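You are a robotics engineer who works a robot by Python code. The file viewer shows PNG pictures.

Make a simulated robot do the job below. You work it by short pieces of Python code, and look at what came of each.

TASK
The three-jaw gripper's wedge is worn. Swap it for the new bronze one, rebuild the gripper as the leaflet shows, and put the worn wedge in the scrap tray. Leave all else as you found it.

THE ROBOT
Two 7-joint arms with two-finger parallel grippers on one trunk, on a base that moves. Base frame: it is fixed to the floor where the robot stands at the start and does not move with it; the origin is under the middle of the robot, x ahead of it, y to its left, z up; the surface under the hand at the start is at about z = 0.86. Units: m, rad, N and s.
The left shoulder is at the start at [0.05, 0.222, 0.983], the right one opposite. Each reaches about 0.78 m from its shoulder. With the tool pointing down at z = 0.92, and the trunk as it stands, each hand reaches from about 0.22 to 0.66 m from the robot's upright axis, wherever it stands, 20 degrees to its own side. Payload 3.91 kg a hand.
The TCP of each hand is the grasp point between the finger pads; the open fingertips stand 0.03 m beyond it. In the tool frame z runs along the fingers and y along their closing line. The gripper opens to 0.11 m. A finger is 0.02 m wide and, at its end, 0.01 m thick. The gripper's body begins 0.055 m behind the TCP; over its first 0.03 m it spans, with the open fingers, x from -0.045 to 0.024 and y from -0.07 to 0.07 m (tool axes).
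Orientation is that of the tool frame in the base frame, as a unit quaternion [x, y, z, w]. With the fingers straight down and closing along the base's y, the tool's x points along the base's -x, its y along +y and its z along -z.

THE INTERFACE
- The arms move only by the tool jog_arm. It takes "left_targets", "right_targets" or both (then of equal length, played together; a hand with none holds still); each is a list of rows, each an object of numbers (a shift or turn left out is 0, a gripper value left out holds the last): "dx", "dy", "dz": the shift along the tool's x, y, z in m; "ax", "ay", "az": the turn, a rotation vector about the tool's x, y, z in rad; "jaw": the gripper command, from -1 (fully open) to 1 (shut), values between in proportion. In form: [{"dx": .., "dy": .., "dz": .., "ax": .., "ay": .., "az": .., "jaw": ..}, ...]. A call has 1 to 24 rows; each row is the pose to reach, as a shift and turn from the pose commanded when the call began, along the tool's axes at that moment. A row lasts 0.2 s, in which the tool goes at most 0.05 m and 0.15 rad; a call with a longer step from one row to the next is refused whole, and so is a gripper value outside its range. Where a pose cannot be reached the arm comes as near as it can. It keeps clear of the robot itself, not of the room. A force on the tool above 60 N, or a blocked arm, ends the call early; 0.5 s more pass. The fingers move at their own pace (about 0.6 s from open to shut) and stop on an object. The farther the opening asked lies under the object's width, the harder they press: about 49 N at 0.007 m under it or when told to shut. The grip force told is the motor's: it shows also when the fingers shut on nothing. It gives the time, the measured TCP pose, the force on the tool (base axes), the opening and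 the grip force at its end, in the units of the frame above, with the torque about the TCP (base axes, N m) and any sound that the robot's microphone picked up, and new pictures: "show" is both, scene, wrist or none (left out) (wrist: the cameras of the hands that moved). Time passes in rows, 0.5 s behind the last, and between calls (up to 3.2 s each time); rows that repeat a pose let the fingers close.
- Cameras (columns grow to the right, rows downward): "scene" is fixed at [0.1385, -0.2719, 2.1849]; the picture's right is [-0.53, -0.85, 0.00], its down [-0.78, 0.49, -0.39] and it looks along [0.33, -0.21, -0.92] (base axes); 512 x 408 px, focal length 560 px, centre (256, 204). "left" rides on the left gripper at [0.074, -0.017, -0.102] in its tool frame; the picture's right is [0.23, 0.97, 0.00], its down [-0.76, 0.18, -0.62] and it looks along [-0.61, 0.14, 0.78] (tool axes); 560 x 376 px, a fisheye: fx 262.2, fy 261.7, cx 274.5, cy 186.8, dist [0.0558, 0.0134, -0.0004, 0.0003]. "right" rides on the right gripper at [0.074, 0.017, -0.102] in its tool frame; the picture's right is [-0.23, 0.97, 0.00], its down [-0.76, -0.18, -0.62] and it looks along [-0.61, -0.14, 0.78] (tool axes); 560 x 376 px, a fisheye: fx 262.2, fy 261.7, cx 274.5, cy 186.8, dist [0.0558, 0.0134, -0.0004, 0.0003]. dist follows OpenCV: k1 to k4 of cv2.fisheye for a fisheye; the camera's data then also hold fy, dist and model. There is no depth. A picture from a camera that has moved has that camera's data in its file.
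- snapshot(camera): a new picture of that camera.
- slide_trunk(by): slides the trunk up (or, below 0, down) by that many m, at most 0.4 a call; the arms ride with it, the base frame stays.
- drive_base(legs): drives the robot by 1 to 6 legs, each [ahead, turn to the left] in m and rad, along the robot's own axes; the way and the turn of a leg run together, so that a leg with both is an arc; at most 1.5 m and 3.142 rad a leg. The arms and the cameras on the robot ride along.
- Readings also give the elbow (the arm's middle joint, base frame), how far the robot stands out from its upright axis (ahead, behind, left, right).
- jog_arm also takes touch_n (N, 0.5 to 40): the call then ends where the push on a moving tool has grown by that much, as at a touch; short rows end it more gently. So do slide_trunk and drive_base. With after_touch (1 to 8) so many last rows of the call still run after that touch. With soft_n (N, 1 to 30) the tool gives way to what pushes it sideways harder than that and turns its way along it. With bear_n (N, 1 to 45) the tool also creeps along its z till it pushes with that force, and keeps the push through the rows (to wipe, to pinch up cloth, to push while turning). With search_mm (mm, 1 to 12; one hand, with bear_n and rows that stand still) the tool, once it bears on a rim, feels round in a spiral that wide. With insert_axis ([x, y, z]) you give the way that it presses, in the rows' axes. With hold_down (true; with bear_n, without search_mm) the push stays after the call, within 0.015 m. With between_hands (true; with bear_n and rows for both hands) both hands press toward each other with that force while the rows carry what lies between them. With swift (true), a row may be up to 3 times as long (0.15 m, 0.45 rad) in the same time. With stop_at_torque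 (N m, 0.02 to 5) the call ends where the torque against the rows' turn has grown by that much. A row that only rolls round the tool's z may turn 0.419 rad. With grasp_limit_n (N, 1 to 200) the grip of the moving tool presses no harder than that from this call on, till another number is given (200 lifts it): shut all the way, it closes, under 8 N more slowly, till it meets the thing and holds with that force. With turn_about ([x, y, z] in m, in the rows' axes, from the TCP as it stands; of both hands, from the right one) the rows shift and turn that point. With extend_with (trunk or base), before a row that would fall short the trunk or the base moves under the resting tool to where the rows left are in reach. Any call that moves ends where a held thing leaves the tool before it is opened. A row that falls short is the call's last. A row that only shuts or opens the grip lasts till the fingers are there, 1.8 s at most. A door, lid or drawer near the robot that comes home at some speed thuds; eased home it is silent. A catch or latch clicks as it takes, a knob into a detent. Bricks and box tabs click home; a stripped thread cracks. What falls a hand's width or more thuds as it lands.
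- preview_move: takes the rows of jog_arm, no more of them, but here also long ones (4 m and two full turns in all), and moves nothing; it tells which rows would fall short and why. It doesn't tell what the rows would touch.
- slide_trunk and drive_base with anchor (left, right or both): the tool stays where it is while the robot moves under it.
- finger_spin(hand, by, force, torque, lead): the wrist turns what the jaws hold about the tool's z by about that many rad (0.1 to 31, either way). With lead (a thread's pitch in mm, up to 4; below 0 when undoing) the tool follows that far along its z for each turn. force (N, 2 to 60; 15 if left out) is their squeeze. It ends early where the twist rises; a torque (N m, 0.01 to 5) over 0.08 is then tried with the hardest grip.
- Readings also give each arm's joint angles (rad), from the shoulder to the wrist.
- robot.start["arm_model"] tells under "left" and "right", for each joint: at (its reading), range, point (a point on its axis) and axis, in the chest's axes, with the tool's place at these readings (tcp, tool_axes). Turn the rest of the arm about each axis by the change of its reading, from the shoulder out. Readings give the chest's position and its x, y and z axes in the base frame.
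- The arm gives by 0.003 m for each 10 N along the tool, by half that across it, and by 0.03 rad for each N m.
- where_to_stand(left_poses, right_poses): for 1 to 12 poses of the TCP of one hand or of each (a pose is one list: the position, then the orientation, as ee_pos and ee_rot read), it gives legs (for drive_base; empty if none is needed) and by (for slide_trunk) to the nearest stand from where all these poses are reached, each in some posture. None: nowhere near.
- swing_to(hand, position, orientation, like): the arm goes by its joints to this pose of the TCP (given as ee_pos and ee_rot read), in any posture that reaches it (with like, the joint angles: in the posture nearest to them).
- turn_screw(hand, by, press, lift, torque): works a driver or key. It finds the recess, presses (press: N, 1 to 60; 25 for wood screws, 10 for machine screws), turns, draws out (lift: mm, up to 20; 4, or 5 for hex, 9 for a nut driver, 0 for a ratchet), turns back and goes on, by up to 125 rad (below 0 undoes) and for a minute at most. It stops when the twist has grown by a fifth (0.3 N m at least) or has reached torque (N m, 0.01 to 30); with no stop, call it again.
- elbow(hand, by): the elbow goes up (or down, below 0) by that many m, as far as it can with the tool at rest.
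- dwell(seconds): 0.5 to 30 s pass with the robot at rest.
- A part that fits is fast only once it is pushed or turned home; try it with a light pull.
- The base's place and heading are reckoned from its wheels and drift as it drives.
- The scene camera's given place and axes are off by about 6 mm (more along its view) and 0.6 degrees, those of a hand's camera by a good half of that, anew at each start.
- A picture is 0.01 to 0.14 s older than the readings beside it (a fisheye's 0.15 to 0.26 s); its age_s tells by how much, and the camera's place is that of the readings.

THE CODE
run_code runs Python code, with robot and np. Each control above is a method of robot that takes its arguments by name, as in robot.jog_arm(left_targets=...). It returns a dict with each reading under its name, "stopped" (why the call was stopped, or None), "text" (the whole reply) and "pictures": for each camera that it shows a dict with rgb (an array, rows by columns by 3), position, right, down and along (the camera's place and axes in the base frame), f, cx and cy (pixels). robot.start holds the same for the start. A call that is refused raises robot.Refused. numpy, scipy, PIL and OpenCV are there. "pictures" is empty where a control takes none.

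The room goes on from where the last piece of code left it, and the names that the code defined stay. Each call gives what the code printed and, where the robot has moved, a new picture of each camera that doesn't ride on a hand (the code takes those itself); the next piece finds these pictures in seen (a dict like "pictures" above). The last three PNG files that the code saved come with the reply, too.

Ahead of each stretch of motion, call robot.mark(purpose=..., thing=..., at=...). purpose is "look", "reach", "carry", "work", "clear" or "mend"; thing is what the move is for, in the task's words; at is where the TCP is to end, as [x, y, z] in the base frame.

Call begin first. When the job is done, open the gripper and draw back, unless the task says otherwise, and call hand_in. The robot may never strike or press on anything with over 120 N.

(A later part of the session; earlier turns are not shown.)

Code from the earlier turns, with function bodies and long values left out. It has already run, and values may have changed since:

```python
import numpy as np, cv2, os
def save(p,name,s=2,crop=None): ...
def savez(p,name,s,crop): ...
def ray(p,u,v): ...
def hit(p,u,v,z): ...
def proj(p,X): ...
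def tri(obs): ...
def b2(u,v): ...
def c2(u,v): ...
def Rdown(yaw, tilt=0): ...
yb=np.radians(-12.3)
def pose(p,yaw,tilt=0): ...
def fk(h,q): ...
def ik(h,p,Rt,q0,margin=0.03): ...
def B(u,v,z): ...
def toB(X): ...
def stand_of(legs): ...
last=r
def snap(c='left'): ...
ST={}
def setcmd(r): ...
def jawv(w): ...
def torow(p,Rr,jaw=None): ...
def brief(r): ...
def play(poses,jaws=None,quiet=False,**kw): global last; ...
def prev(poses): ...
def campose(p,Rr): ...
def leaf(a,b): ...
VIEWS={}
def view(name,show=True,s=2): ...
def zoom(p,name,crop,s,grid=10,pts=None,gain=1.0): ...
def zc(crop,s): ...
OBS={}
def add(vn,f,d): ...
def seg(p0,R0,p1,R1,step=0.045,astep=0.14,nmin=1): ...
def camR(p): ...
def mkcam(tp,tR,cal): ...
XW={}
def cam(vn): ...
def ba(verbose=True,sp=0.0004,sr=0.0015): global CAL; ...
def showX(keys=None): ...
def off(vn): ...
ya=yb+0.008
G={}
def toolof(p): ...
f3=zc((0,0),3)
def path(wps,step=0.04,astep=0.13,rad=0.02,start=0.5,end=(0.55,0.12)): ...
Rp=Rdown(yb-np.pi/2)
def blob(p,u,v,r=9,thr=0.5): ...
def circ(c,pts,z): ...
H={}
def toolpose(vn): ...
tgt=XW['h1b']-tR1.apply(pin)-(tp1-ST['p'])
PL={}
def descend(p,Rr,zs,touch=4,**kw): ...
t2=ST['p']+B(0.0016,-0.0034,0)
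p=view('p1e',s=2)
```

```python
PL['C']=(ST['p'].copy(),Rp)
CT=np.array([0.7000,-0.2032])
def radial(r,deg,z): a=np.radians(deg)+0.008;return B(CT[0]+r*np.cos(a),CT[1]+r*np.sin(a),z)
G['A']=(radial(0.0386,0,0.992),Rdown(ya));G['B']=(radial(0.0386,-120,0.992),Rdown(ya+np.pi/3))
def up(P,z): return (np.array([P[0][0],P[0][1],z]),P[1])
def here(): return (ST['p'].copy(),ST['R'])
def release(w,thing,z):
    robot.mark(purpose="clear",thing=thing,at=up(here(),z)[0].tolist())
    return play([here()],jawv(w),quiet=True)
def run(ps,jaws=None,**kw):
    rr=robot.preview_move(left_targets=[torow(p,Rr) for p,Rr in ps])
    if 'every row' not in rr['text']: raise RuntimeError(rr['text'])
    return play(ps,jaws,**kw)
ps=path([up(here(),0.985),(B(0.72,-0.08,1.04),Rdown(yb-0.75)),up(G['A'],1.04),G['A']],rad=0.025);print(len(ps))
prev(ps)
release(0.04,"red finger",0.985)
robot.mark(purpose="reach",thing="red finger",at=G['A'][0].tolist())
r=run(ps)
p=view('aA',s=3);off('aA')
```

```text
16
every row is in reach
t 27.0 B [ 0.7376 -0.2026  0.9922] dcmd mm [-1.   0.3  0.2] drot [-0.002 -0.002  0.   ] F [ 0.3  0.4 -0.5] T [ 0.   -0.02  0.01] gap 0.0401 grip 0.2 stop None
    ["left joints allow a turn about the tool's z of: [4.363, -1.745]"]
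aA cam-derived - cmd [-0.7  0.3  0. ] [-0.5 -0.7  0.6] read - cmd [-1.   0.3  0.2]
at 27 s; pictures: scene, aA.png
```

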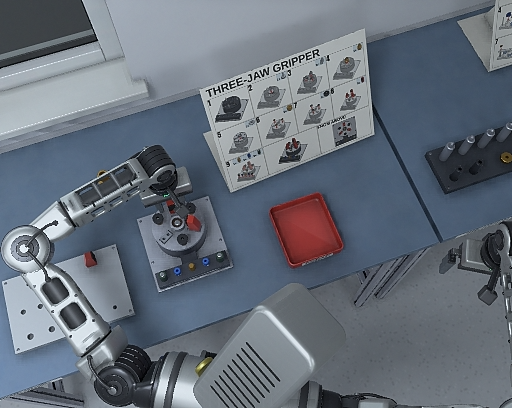

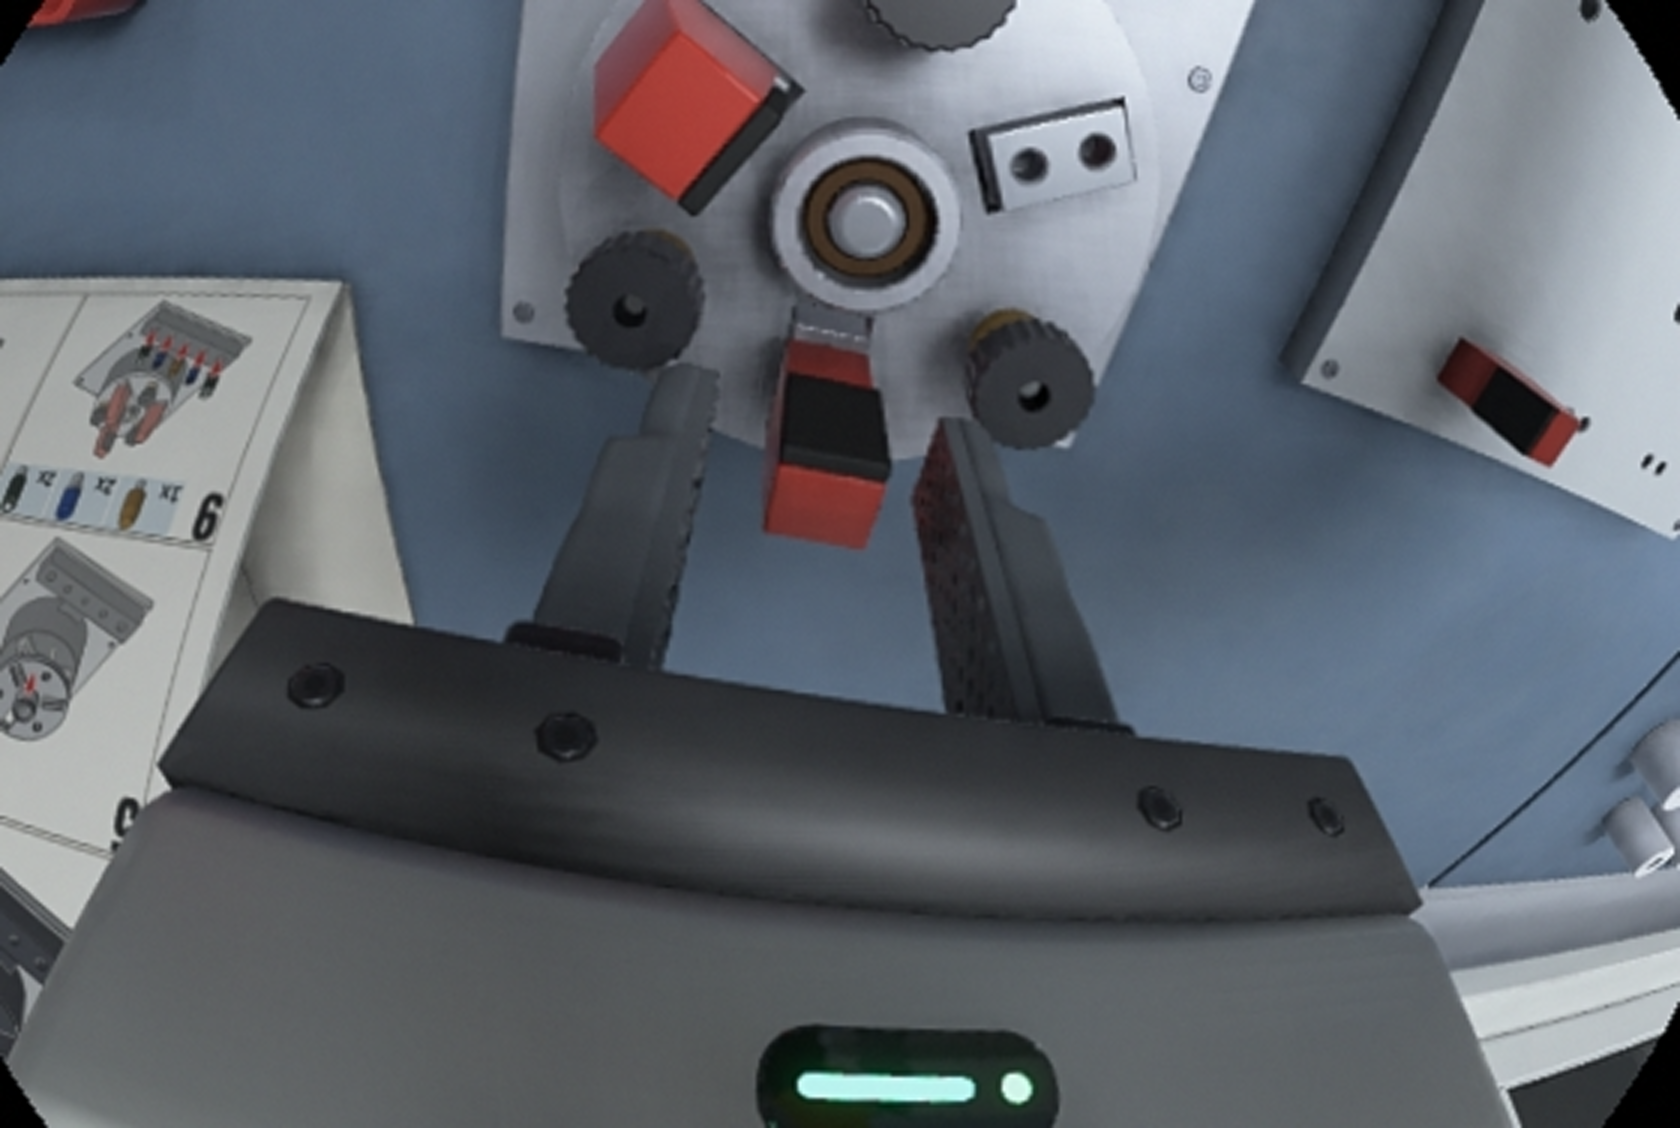

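```python
r=play([here()],1.0,grasp_limit_n=35)
p=view('gA',False);p['contact']=True;off('gA')
zoom(VIEWS['aA'],'a.png',(160,0,410,195),6,gain=1.15)
zoom(VIEWS['gA'],'b.png',(160,0,410,195),6,gain=1.15)
```

```text
t 28.6 B [ 0.7376 -0.2026  0.9921] dcmd mm [-1.   0.3  0.1] drot [-0.002 -0.004  0.   ] F [ 0.4 -0.5 -0.3] T [-0.01 -0.01  0.03] gap 0.0175 grip 29.0 stop None
    ["left joints allow a turn about the tool's z of: [4.363, -1.745]"]
gA cam-derived - cmd [-1.2  0.5 -0.1] [-1.1 -2.4  0.8] read - cmd [-1.   0.3  0.1]
at 29 s; pictures: scene, a.png, b.png
```

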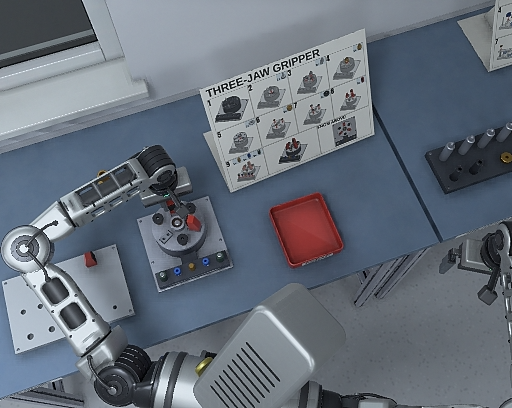

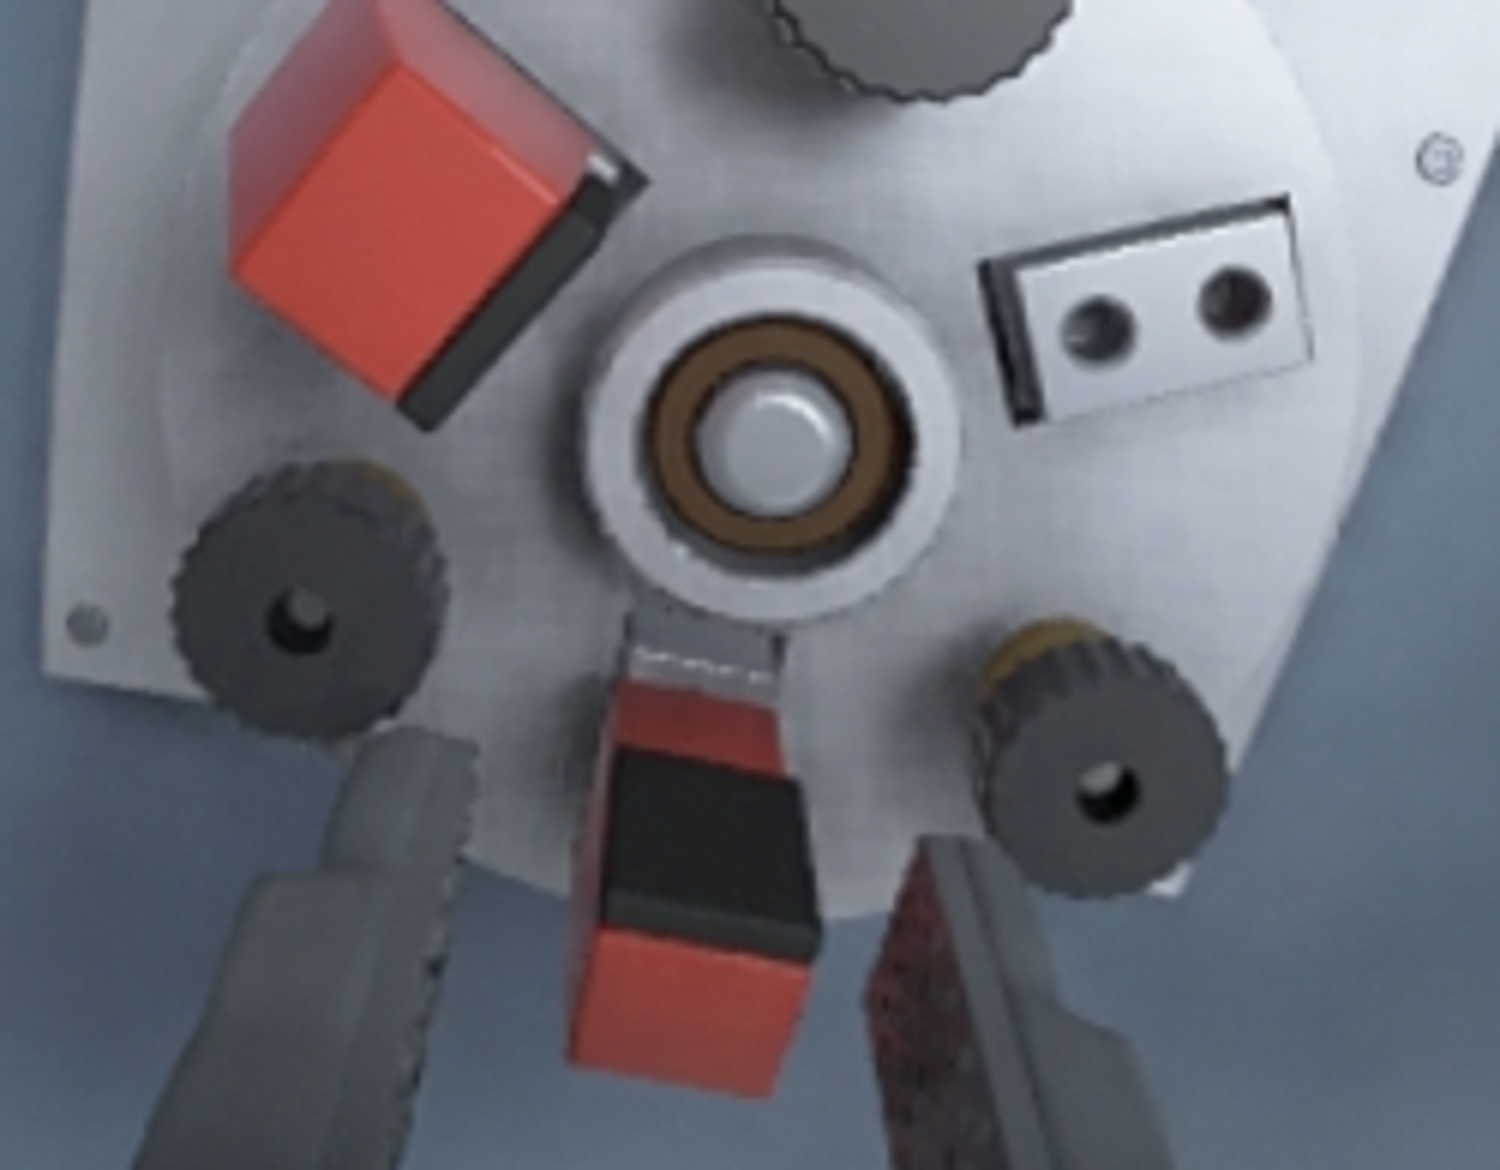

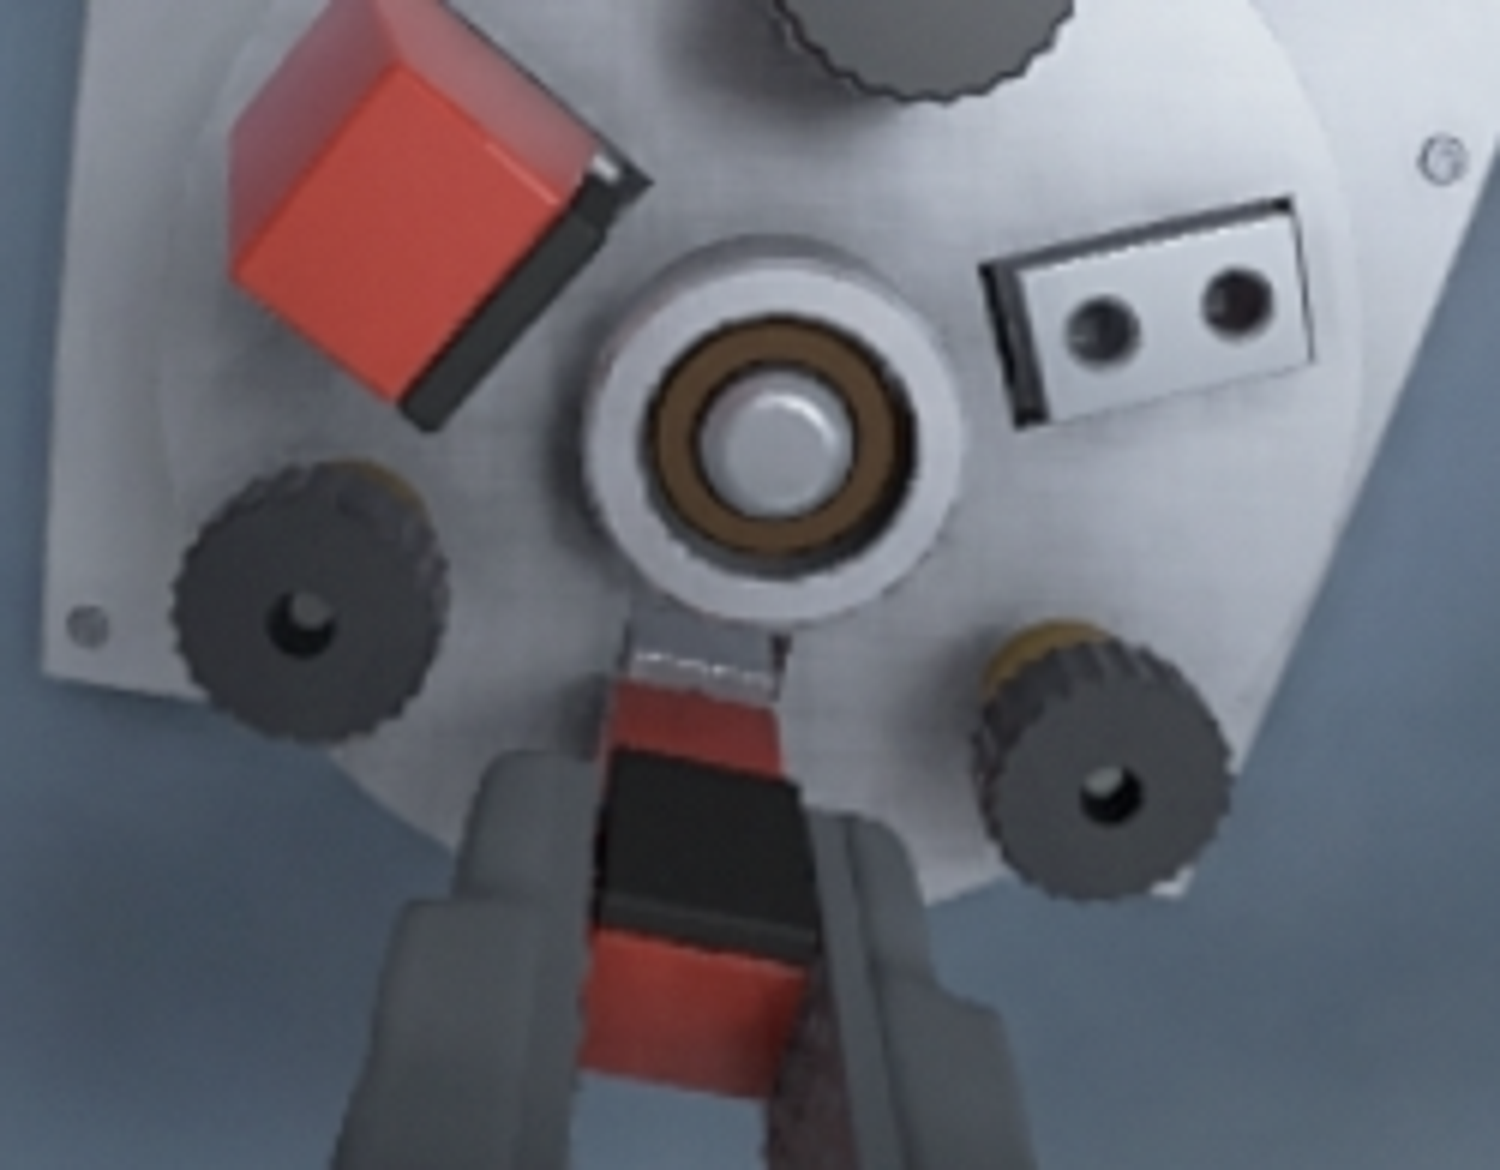

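```python
fz=zc((160,0),6)
add('aA',fz,dict(nutR=(299,620),nutL=(1108,793),rod=(774,444),sRB=(87,624),sLF=(1440,158),jCi=(1098,330),jCo=(1235,299),slC1=(1289,194),B1=(398,62),B2=(562,205),B3=(395,403),B4=(231,272),A1=(598,928),A2=(811,964),A3=(773,1100),A4=(567,1061)))
add('gA',fz,dict(nutR=(301,624),nutL=(1112,796),rod=(777,446),sRB=(89,626),sLF=(1443,159),jCi=(1102,332),jCo=(1238,301)))
add('aA',f3,dict(pBR=(1329,369)))
add('upC',zc((240,60),14),dict(jCo=(532,560)))
del OBS['A3']['v0']
for k,q in dict(h2a=(600,26),f1=(202,250),f2=(188,115),pFR=(171,316)).items():
    ce,pts=blob(VIEWS['p1e'],q[0]/2-.25,q[1]/2-.25,r=9);OBS.setdefault(k,{})['p1e']=tuple(ce)
OBS['jCi']['upC']=None;del OBS['jCi']['upC']
ba();showX(['rod','nutF','nutR','nutL','jCo','h1a','h1b','h2a','f1','f2','pFR','pBR','wtop','sRF','sRB','sLF','sLB'])
for f in 'ABC': print(f,toB(np.mean([XW[f+str(i)] for i in (1,2,3,4)],0)))
for k in ('jCi','jCo'): x=toB(hit(cam('aA'),*OBS[k]['aA'],0.9325));d=x[:2]-toB(XW['rod'])[:2];print(k,x,np.linalg.norm(d),np.degrees(np.arctan2(d[1],d[0])))
for vn in ('gC','p1e','gA'): tp,tR=toolpose(vn);print(vn,toB(tp),toB(tp-VIEWS[vn]['cp'])*1000,(tR*VIEWS[vn]['cR'].inv()).as_rotvec())
```

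```text
cal [-1.89  0.33  4.21 -7.43  5.62  3.02  0.3   0.11] sd [0.38 0.34 1.06 2.25 1.71 1.75 0.2  0.96]
aA rms 0.14 [-0.5 -0.2  0.1  0.3 -0.1  0.9] []
gA rms 0.10 [-0.2 -0.6 -0.2 -0.6  0.3 -0. ] []
gC rms 0.33 [ 0.3  0.3  0.8  0.7  0.4 -0.7] [('C3', [1.0, 0.4]), ('C4', [-1.5, -0.1])]
p1 rms 0.16 [-0.2 -1.4  0.4 -1.5  0.2  4.9] []
p1d rms 0.09 [ 0.2  0.1  0.1  0.  -0.1 -0.7] []
p1e rms 0.10 [-0.3  0.7 -0.3  0.3 -0.1 -0.8] []
upC rms 0.20 [ 0.3  0.3 -1.8  0.5 -0.9  0.3] []
v0 rms 0.24 [-0.2  0.3 -0.1  1.4  0.7  0.4] []
v1 rms 0.26 [ 0.9 -0.6 -0.1 -2.1 -0.3 -1.6] []
v2 rms 0.30 [-0.1  0.3  0.2 -0.  -0.1  0. ] [('rod', [-0.7, -0.5]), ('C4', [1.0, -0.1])]
tips [[-0.3, -0.2], [0.6, -0.4], [-0.0, 0.1], [-0.8, 1.0], [1.1, 0.8], [-0.7, -0.1]]
rod [ 0.7003 -0.2029  0.9441] 5
nutF [ 0.6546 -0.2034  0.9525] 5
nutR [ 0.7235 -0.2422  0.9534] 5
nutL [ 0.7231 -0.1628  0.9523] 6
jCo [ 0.6759 -0.1618  0.9321] 3
h1a [0.6959 0.0148 0.8749] 2
h1b [0.6958 0.0288 0.8749] 2
h2a [0.6951 0.0898 0.8745] 2
f1 [ 0.5722 -0.0044  0.8741] 4
f2 [0.572  0.0455 0.874 ] 4
pFR [ 0.5533 -0.0362  0.8758] 3
pBR [ 0.7158 -0.0355  0.8759] 6
wtop [ 0.9037 -0.0587  0.9046] 6
sRF [ 0.6529 -0.2901  0.8678] 5
sRB [ 0.7662 -0.2886  0.8683] 4
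sLF [ 0.6509 -0.1168  0.8672] 7
sLB [ 0.7632 -0.1159  0.8703] 4
A [ 0.737  -0.2025  0.9852]
B [ 0.6824 -0.2347  0.9858]
C [ 0.6814 -0.171   0.9855]
jCi [ 0.6831 -0.1741  0.9325] 0.03355514524281529 120.85163909623016
jCo [ 0.6758 -0.1619  0.9325] 0.04775979266036787 120.9049268232176
gC [ 0.6801 -0.17    0.9929] [0.4242 0.3291 0.8941] [ 0.0017 -0.0011  0.0018]
p1e [0.696  0.0196 0.9346] [-0.59    0.593   0.3355] [-0.0018 -0.0028 -0.0002]
gA [ 0.7373 -0.2031  0.9917] [-1.2866 -0.161  -0.286 ] [-0.0016 -0.002   0.0008]
at 29 s; pictures: none, as the robot has not moved
```

```python
CT=np.array([0.7003,-0.2029])
def radial(r,deg,z): a=np.radians(deg)+0.012;return B(CT[0]+r*np.cos(a),CT[1]+r*np.sin(a),z)
Rq=Rdown(yb+np.pi/2+0.004)
tA=B(0.6965,0.0928,0.934)
robot.mark(purpose="carry",thing="red finger",at=tA.tolist())
p0=ST['p'].copy()
ps=path([up(here(),1.05),(B(0.70,0.0928,1.02),Rq),(up((tA,Rq),0.953))],rad=0.025,start=0.3)
print(len(ps),[np.round(toB(p),3).tolist() for p,_ in ps])
r=run(ps);print(r['left_joint angles'],toB(np.array(r['left_elbow'])))
p=view('hA',s=3);off('hA')
```

```text
17 [[0.739, -0.203, 1.004], [0.738, -0.198, 1.041], [0.735, -0.175, 1.047], [0.732, -0.151, 1.045], [0.729, -0.127, 1.042], [0.726, -0.104, 1.04], [0.723, -0.08, 1.038], [0.719, -0.056, 1.035], [0.716, -0.033, 1.033], [0.713, -0.009, 1.03], [0.71, 0.015, 1.028], [0.707, 0.038, 1.026], [0.704, 0.062, 1.023], [0.701, 0.086, 1.015], [0.698, 0.093, 0.979], [0.697, 0.093, 0.958], [0.696, 0.093, 0.953]]
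Traceback (most recent call last):
  File "code31", line 10, in <module>
    r=run(ps);print(r['left_joint angles'],toB(np.array(r['left_elbow'])))
  File "code28", line 13, in run
    if 'every row' not in rr['text']: raise RuntimeError(rr['text'])
                                      ^^^^^^^^^^^^^^^^^^^^^^^^^^^^^^
RuntimeError: left hand would fall short: row 12, 13, 14, 15, 16, 17 (row 12: joint 1, 6 at its end (1 is at the shoulder); short by 0.022 m and 0.105 rad; another posture of the arm reaches the last pose; with extend_with the robot looks for a place from which the rows are in reach)
at 29 s; pictures: scene
```

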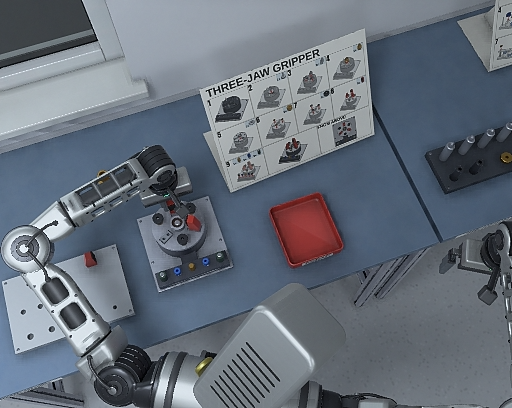

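```python
print(last['left_joint angles'],last['trunk travel left (down, up)'])
for dz in (0.06,0.09):
  for nm,Rr,v in (('+90',Rq,0.0928),('-90',Rp,0.1),('+90',Rq,0.168),('-90',Rp,0.175)):
    ps=path([(B(0.70,v,1.01-dz),Rr),(B(0.6965,v,0.934-dz),Rr)],rad=0.025)
    print(dz,nm,v,robot.preview_move(left_targets=[torow(p,Rr) for p,Rr in ps])['text'][:200])
for nm,Rr,v in (('+90',Rq,0.0928),('-90',Rp,0.1),('+90',Rq,0.168),('-90',Rp,0.175)):
    ps=path([up(here(),1.04),(B(0.70,v-0.1,1.005),Rr),(B(0.70,v,1.0),Rr),(B(0.6965,v,0.934),Rr)],rad=0.025)[:24]
    print(0,nm,v,robot.preview_move(left_targets=[torow(p,Rr) for p,Rr in ps])['text'][:200])
```

```text
[2.182, 0.857, -2.04, 1.721, 1.951, -1.529, 1.312] [-0.316, 0.166]
0.06 +90 0.0928 every row is in reach
0.06 -90 0.1 every row is in reach
0.06 +90 0.168 every row is in reach
0.06 -90 0.175 every row is in reach
0.09 +90 0.0928 every row is in reach
0.09 -90 0.1 every row is in reach
0.09 +90 0.168 every row is in reach
0.09 -90 0.175 every row is in reach
0 +90 0.0928 every row is in reach
0 -90 0.1 every row is in reach
0 +90 0.168 every row is in reach
0 -90 0.175 every row is in reach
at 29 s; pictures: scene
```

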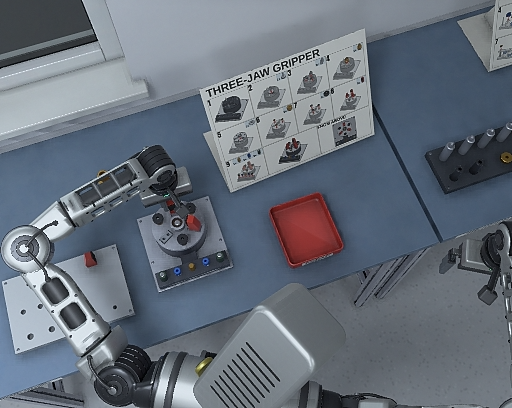

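```python
r=robot.slide_trunk(by=0.055);last=r;ST['p']=ST['p']+[0,0,0.055];brief(r);print(r['chest position'])
ps=path([(B(0.70,0.0928,1.02),Rq),(up((tA,Rq),0.953))],rad=0.025,start=0.5)
r=run(ps);print(r['left_joint angles'],toB(np.array(r['left_elbow'])))
p=view('hA',s=3);off('hA')
```

```text
t 29.9 B [ 0.7396 -0.2024  1.0468] dcmd mm [ 1.   0.5 -0.2] drot [-0.002 -0.002  0.   ] F [ 0.6 -0.6 -0.7] T [ 0.01  0.01 -0.02] gap 0.0175 grip 29.5 stop None
    ['heard: pop']
[0.1802, -0.2306, 1.1278]
t 33.3 B [0.6956 0.0949 0.9529] dcmd mm [-0.9  2.1 -0.1] drot [-0.004  0.002  0.001] F [ 0.2  0.1 -0.7] T [-0.01 -0.    0.03] gap 0.0175 grip 29.6 stop None
    ["left joints allow a turn about the tool's z of: [5.236, -0.698]"]
[2.039, 1.93, -1.868, 2.068, 1.501, -1.772, 2.272] [0.4682 0.2607 1.0873]
hA cam-derived - cmd [-0.6  1.1  0. ] [-2.2  1.  -0.2] read - cmd [-0.9  2.1 -0.1]
at 33 s; pictures: scene, hA.png
```

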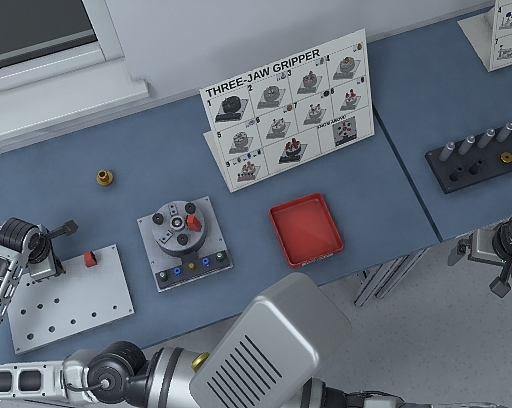

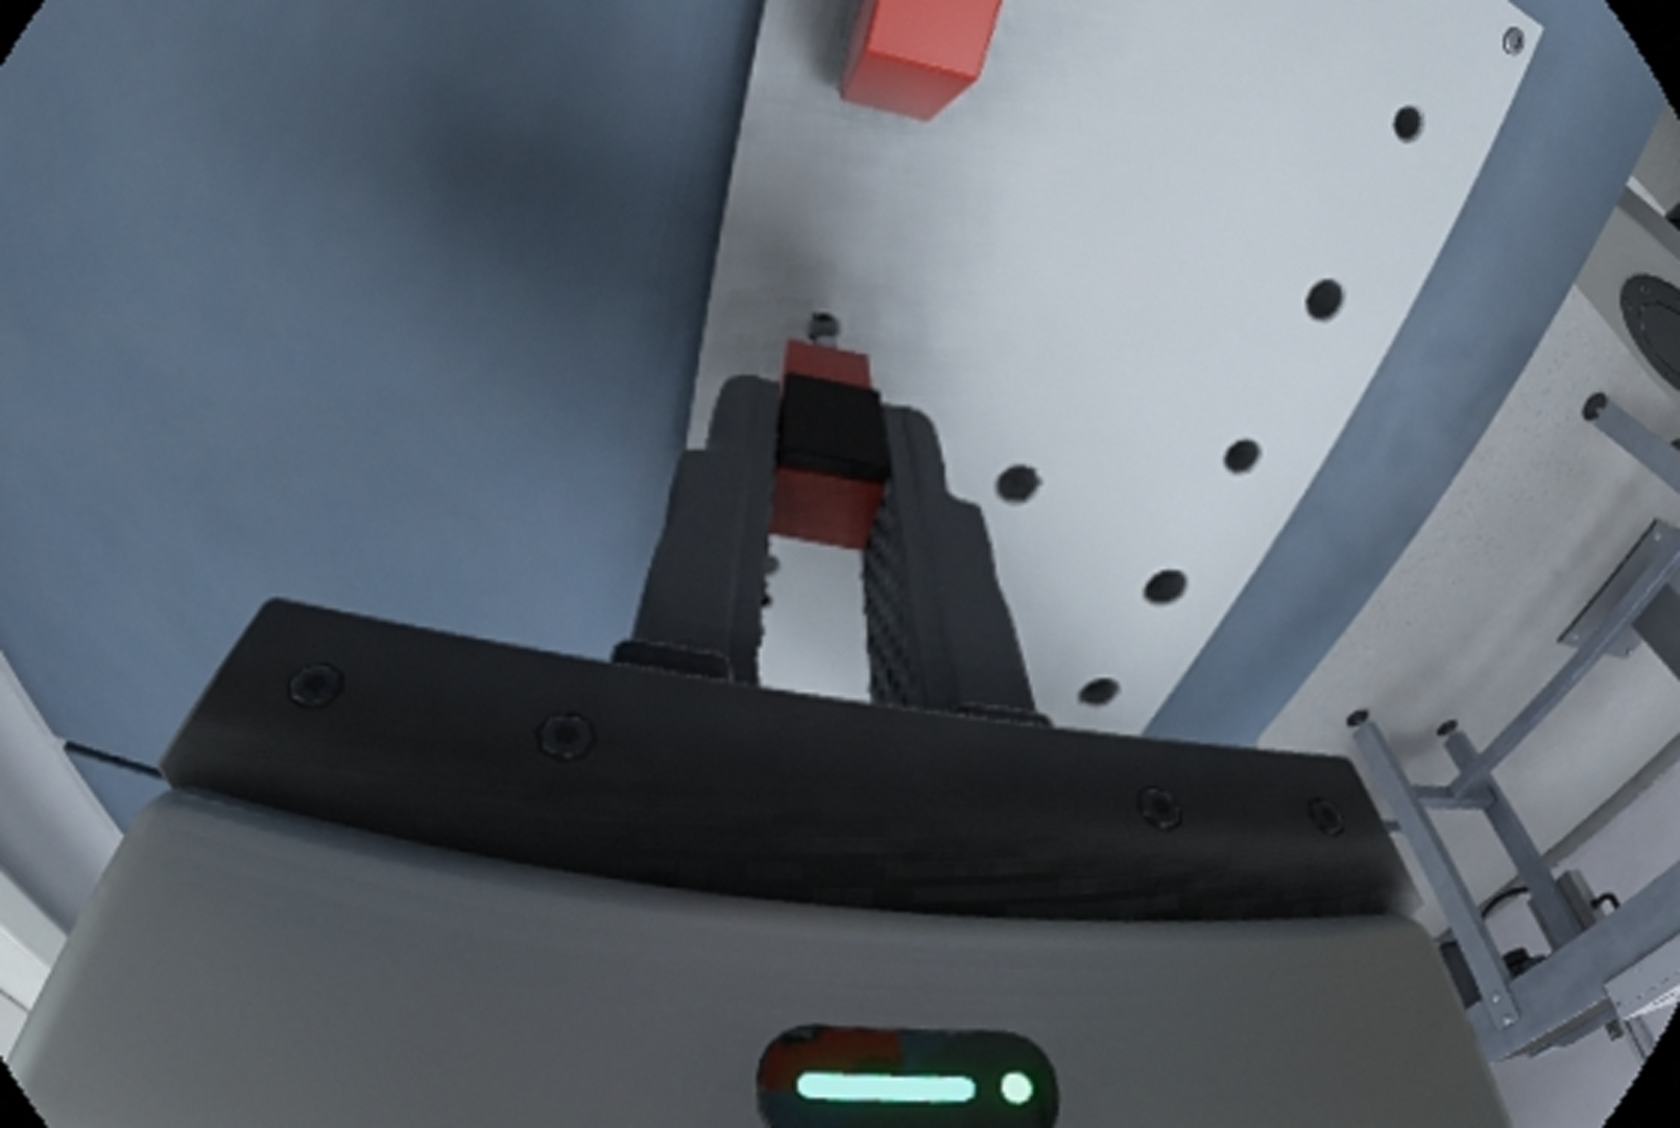

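```python
def addblobs(vn,f,d,r=10):
    for k,q in d.items():
        ce,pts=blob(VIEWS[vn],*f(*q),r=r);OBS.setdefault(k,{})[vn]=tuple(ce);H[k]=pts
addblobs('hA',f3,dict(f1=(1408,124),f2=(1324,299),f3=(1242,455),f4=(1164,586),m1=(1018,483)))
add('hA',f3,dict(pFR=(1513,40),h2a=(823,326)))
f2x=zc((0,0),2)
addblobs('v0',f2x,dict(f3=(1061,29),m1=(1074,86)),r=5)
ba(sp=0.0006);showX(['rod','h1a','h1b','h2a','f1','f2','f3','m1','pFR','pBR','wtop'])
tp,tR=toolpose('hA');print(toB(tp),toB(tp-ST['p'])*1000,(tR*ST['R'].inv()).as_rotvec())
gp,gR=toolpose('gA');pinsA=[gR.inv().apply(radial(rr,0,0.925)-gp) for rr in (0.0336,0.0477)];print(pinsA)
pw=[tp+tR.apply(x) for x in pinsA];print([toB(x) for x in pw])
print(circ(cam('hA'),H['m1'],0.874),circ(cam('hA'),H['f4'],0.874))
zoom(VIEWS['hA'],'a.png',(250,90,305,135),16,pts=[proj(cam('hA'),pw[0]),proj(cam('hA'),XW['h2a'])],gain=1.3)
```

```text
cal [-2.13  0.35  3.71 -4.93  5.7   5.65  0.3  -0.06] sd [0.36 0.35 1.05 2.02 1.79 1.61 0.19 0.96]
aA rms 0.14 [-0.5 -0.2  0.1  0.6 -0.7  0.5] []
gA rms 0.09 [-0.2 -0.6 -0.3 -0.3  0.1 -0.3] []
gC rms 0.34 [ 0.4  0.5  0.9  0.4  0.8 -0.6] [('C3', [1.0, 0.4]), ('C4', [-1.5, -0.1])]
hA rms 0.10 [-0.4 -0.7  0.9 -0.7  0.9  0.2] []
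p1 rms 0.20 [-0.  -1.2  0.6 -1.  -0.2  3.8] []
p1d rms 0.06 [ 0.2  0.5 -0.1  0.2 -0.2 -0.5] []
p1e rms 0.08 [-0.4  1.1 -0.6  0.3 -0.3 -0.6] []
upC rms 0.20 [ 0.4  0.4 -1.8  0.4 -0.5  0.4] []
v0 rms 0.23 [-0.4  0.4 -0.3  0.8  0.5  0. ] []
v1 rms 0.26 [ 0.9 -0.8 -0.2 -2.  -0.1 -1.5] []
v2 rms 0.30 [ 0.   0.3  0.4 -0.2  0.2  0.1] [('rod', [-0.8, -0.4]), ('C4', [1.0, -0.1])]
tips [[-0.3, 0.1], [0.6, -0.2], [-0.2, -0.2], [-0.9, 0.8], [1.1, 0.9], [-0.8, -0.2]]
rod [ 0.7003 -0.2027  0.9443] 5
h1a [0.6962 0.0154 0.8756] 2
h1b [0.6961 0.0294 0.8757] 2
h2a [0.6953 0.0903 0.8742] 3
f1 [ 0.5725 -0.0032  0.8745] 5
f2 [0.5724 0.0465 0.8746] 5
f3 [0.5717 0.0962 0.8747] 2
m1 [0.6333 0.1215 0.8749] 2
pFR [ 0.5531 -0.0355  0.8754] 4
pBR [ 0.7161 -0.0349  0.876 ] 6
wtop [ 0.9037 -0.0588  0.9052] 6
[0.6957 0.0932 0.9539] [-0.8481  0.362   0.8799] [-0.003   0.0018  0.0001]
[array([0.0037, 0.0006, 0.0666]), array([-0.0104,  0.0007,  0.0666])]
[array([0.6949, 0.0893, 0.8873]), array([0.6948, 0.1034, 0.8872])]
(array([ 0.5053, -0.0333]), np.float64(0.004858595771299923)) (array([0.5706, 0.1466]), np.float64(0.014440252651579862))
at 33 s; pictures: a.png
```

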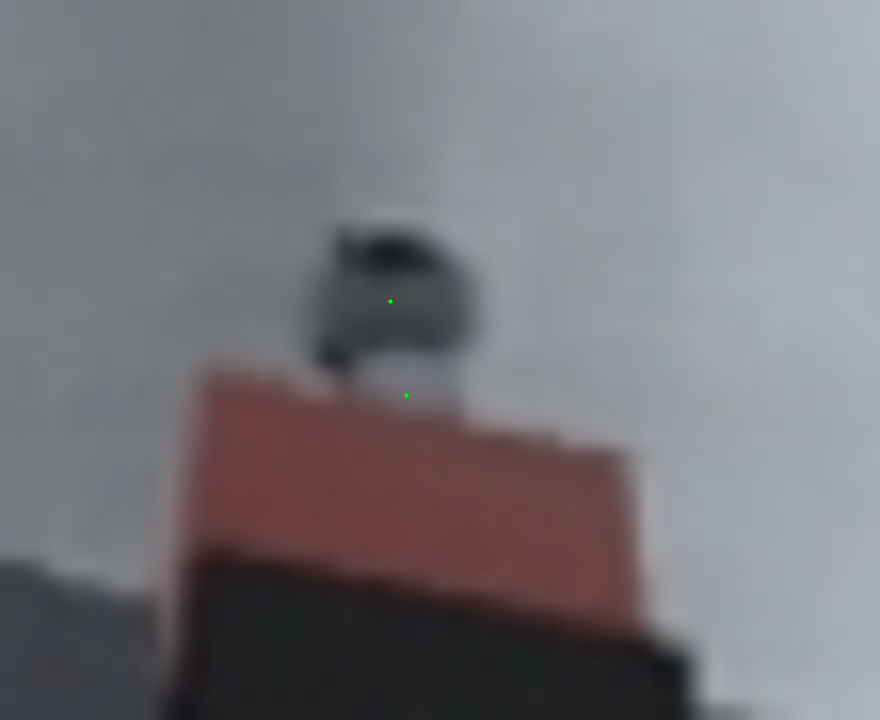

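```python
t2=ST['p']+B(0.0004,0.0004,0)
r=descend(t2,Rq,[0.947,0.943,0.939,0.935,0.932,0.929])
z=r['left_ee_pos'][2]
if z<0.9365 and r['stopped']:
    PL['A']=here()
    p=view('dA',False);p['contact']=True
    G['B']=(radial(0.0386,-120,0.992)+B(0.0004,0,0),Rdown(yb+0.012+np.pi/3))
    ps=path([up(here(),0.99),(B(0.69,-0.06,1.035),Rdown(yb+1.3)),up(G['B'],1.04),G['B']],rad=0.025);print(len(ps));prev(ps)
    release(0.04,"red finger",0.985)
    robot.mark(purpose="reach",thing="red finger",at=G['B'][0].tolist())
    r=run(ps);print(r['left_joint angles'])
    p=view('aB',s=3);off('aB')
```

```text
t 35.2 B [0.696  0.0932 0.9336] dcmd mm [-0.9  0.   0.5] drot [-0.002 -0.001  0.001] F [0.5 0.6 0.8] T [ 0.06 -0.02  0.  ] gap 0.0175 grip 29.0 stop stopped in row 6 (left hand): the force on the tool changed by as much
    ["left joints allow a turn about the tool's z of: [5.236, -0.698]"]
13
every row is in reach
t 38.7 B [ 0.6815 -0.2357  0.9918] dcmd mm [-0.3  0.8 -0.2] drot [0.    0.004 0.007] F [-0.6  0.2  0.1] T [0.03 0.02 0.01] gap 0.0397 grip 0.0 stop None
    ["left joints allow a turn about the tool's z of: [5.585, -0.349]"]
[1.874, 0.843, -1.765, 1.908, 1.773, -1.538, 2.649]
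aB cam-derived - cmd [-0.3  0.3 -0.3] [0.4 2.1 4.1] read - cmd [-0.3  0.8 -0.2]
at 39 s; pictures: scene, aB.png
```

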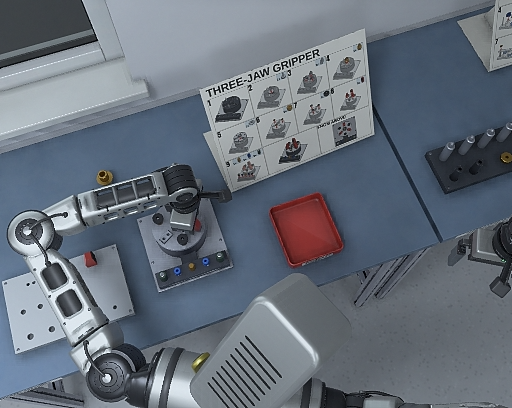

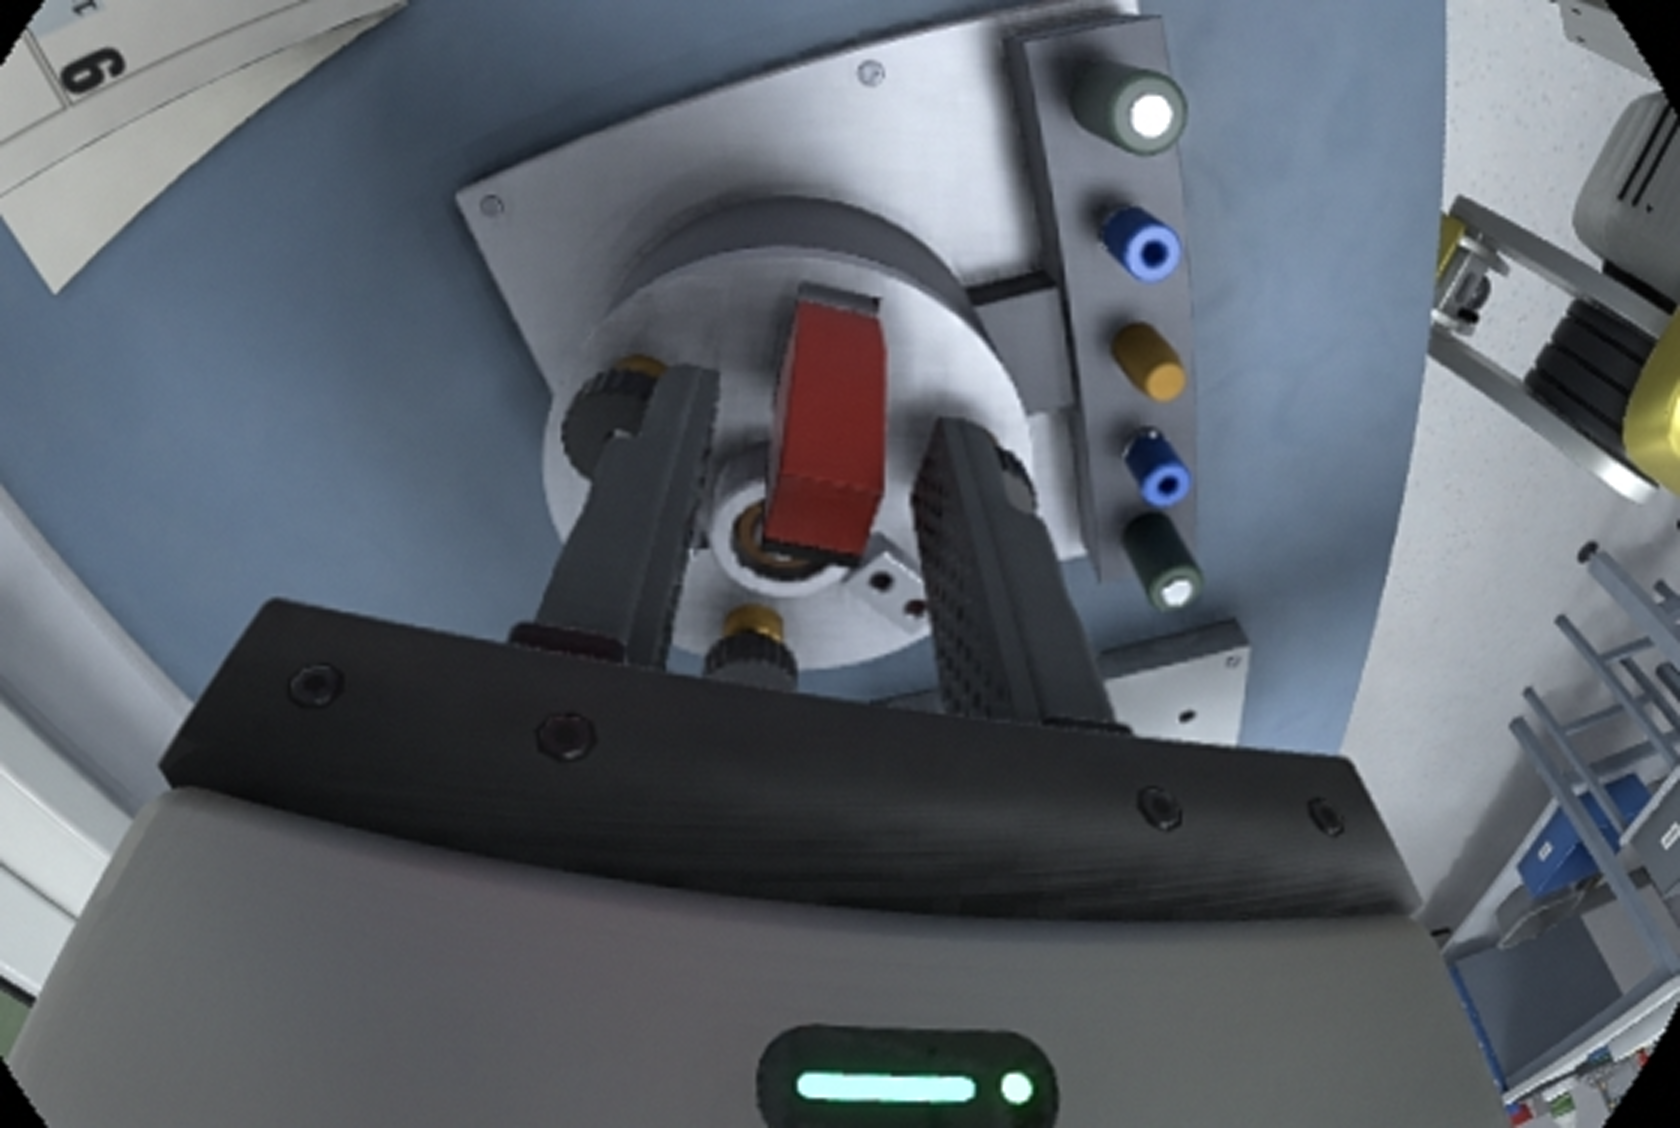

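```python
r=play([here()],1.0,grasp_limit_n=35)
p=view('gB',False);p['contact']=True;off('gB')
def auto(vn,keys,ref,half=6,srch=3):
    pass
add('aB',f3,dict(sRF=(871,73),sRB=(491,206),greenR=(1152,115),blueR=(1153,252),sil=(1164,381),blueL=(1168,485),jCi=(881,580),jCo=(916,607),pFR=(1232,661),f1=(1187,716)))
ba(False,sp=0.0006)
for vn in ('aB',): tp,tR=toolpose(vn);print(vn,toB(tp),toB(tp-VIEWS[vn]['cp'])*1000,(tR*VIEWS[vn]['cR'].inv()).as_rotvec())
gp,gR=toolpose('aB');pinsB=[gR.inv().apply(radial(rr,-120,0.925)-gp) for rr in (0.0336,0.0477)];print(pinsB)
pc=(pinsB[0]+pinsB[1])/2
tB=B(0.6945,0.1723,0.8675)-Rq.apply(pc)+B(0.0008,-0.0003,0);print(toB(tB))
robot.mark(purpose="carry",thing="red finger",at=tB.tolist())
ps=path([up(here(),1.05),up((tB,Rq),1.025),(up((tB,Rq),0.953))],rad=0.025,start=0.3,end=(0.5,0.1))
r=run(ps);print(r['left_joint angles'],toB(np.array(r['left_elbow'])))
p=view('hB',s=3);off('hB')
```

```text
t 40.3 B [ 0.681  -0.2361  0.9932] dcmd mm [-0.8  0.4  1.2] drot [-0.001  0.002  0.   ] F [0.  0.3 0.7] T [-0.02  0.01  0.03] gap 0.0177 grip 29.1 stop None
    ["left joints allow a turn about the tool's z of: [5.585, -0.349]"]
gB cam-derived - cmd [-0.1  0.3 -0. ] [-0.9  2.1 -1.3] read - cmd [-0.8  0.4  1.2]
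cal [-2.06  0.4   3.48 -4.26  5.28  5.91  0.32 -0.06] sd [0.32 0.3  1.04 1.54 1.48 1.53 0.19 0.96]
aB [ 0.6816 -0.2369  0.9935] [-0.1579 -0.3689  1.5178] [0.0002 0.0019 0.0046]
[array([-0.0053,  0.0003,  0.0685]), array([0.0088, 0.0003, 0.0685])]
[0.6956 0.1738 0.936 ]
t 44.0 B [0.694  0.1743 0.9538] dcmd mm [-1.6  0.6  0.8] drot [-0.001  0.002 -0.002] F [-0.9 -0.7 -0.3] T [ 0.02 -0.02  0.03] gap 0.0177 grip 29.0 stop None
    ["left joints allow a turn about the tool's z of: [4.887, -0.873]", 'heard: pop']
[1.621, 2.042, -1.559, 1.922, 1.571, -1.634, 1.995] [0.4239 0.2689 1.1236]
hB cam-derived - cmd [-0.8 -0.2  0.5] [-1.   0.9 -1.1] read - cmd [-1.6  0.6  0.8]
at 44 s; pictures: scene, hB.png
```

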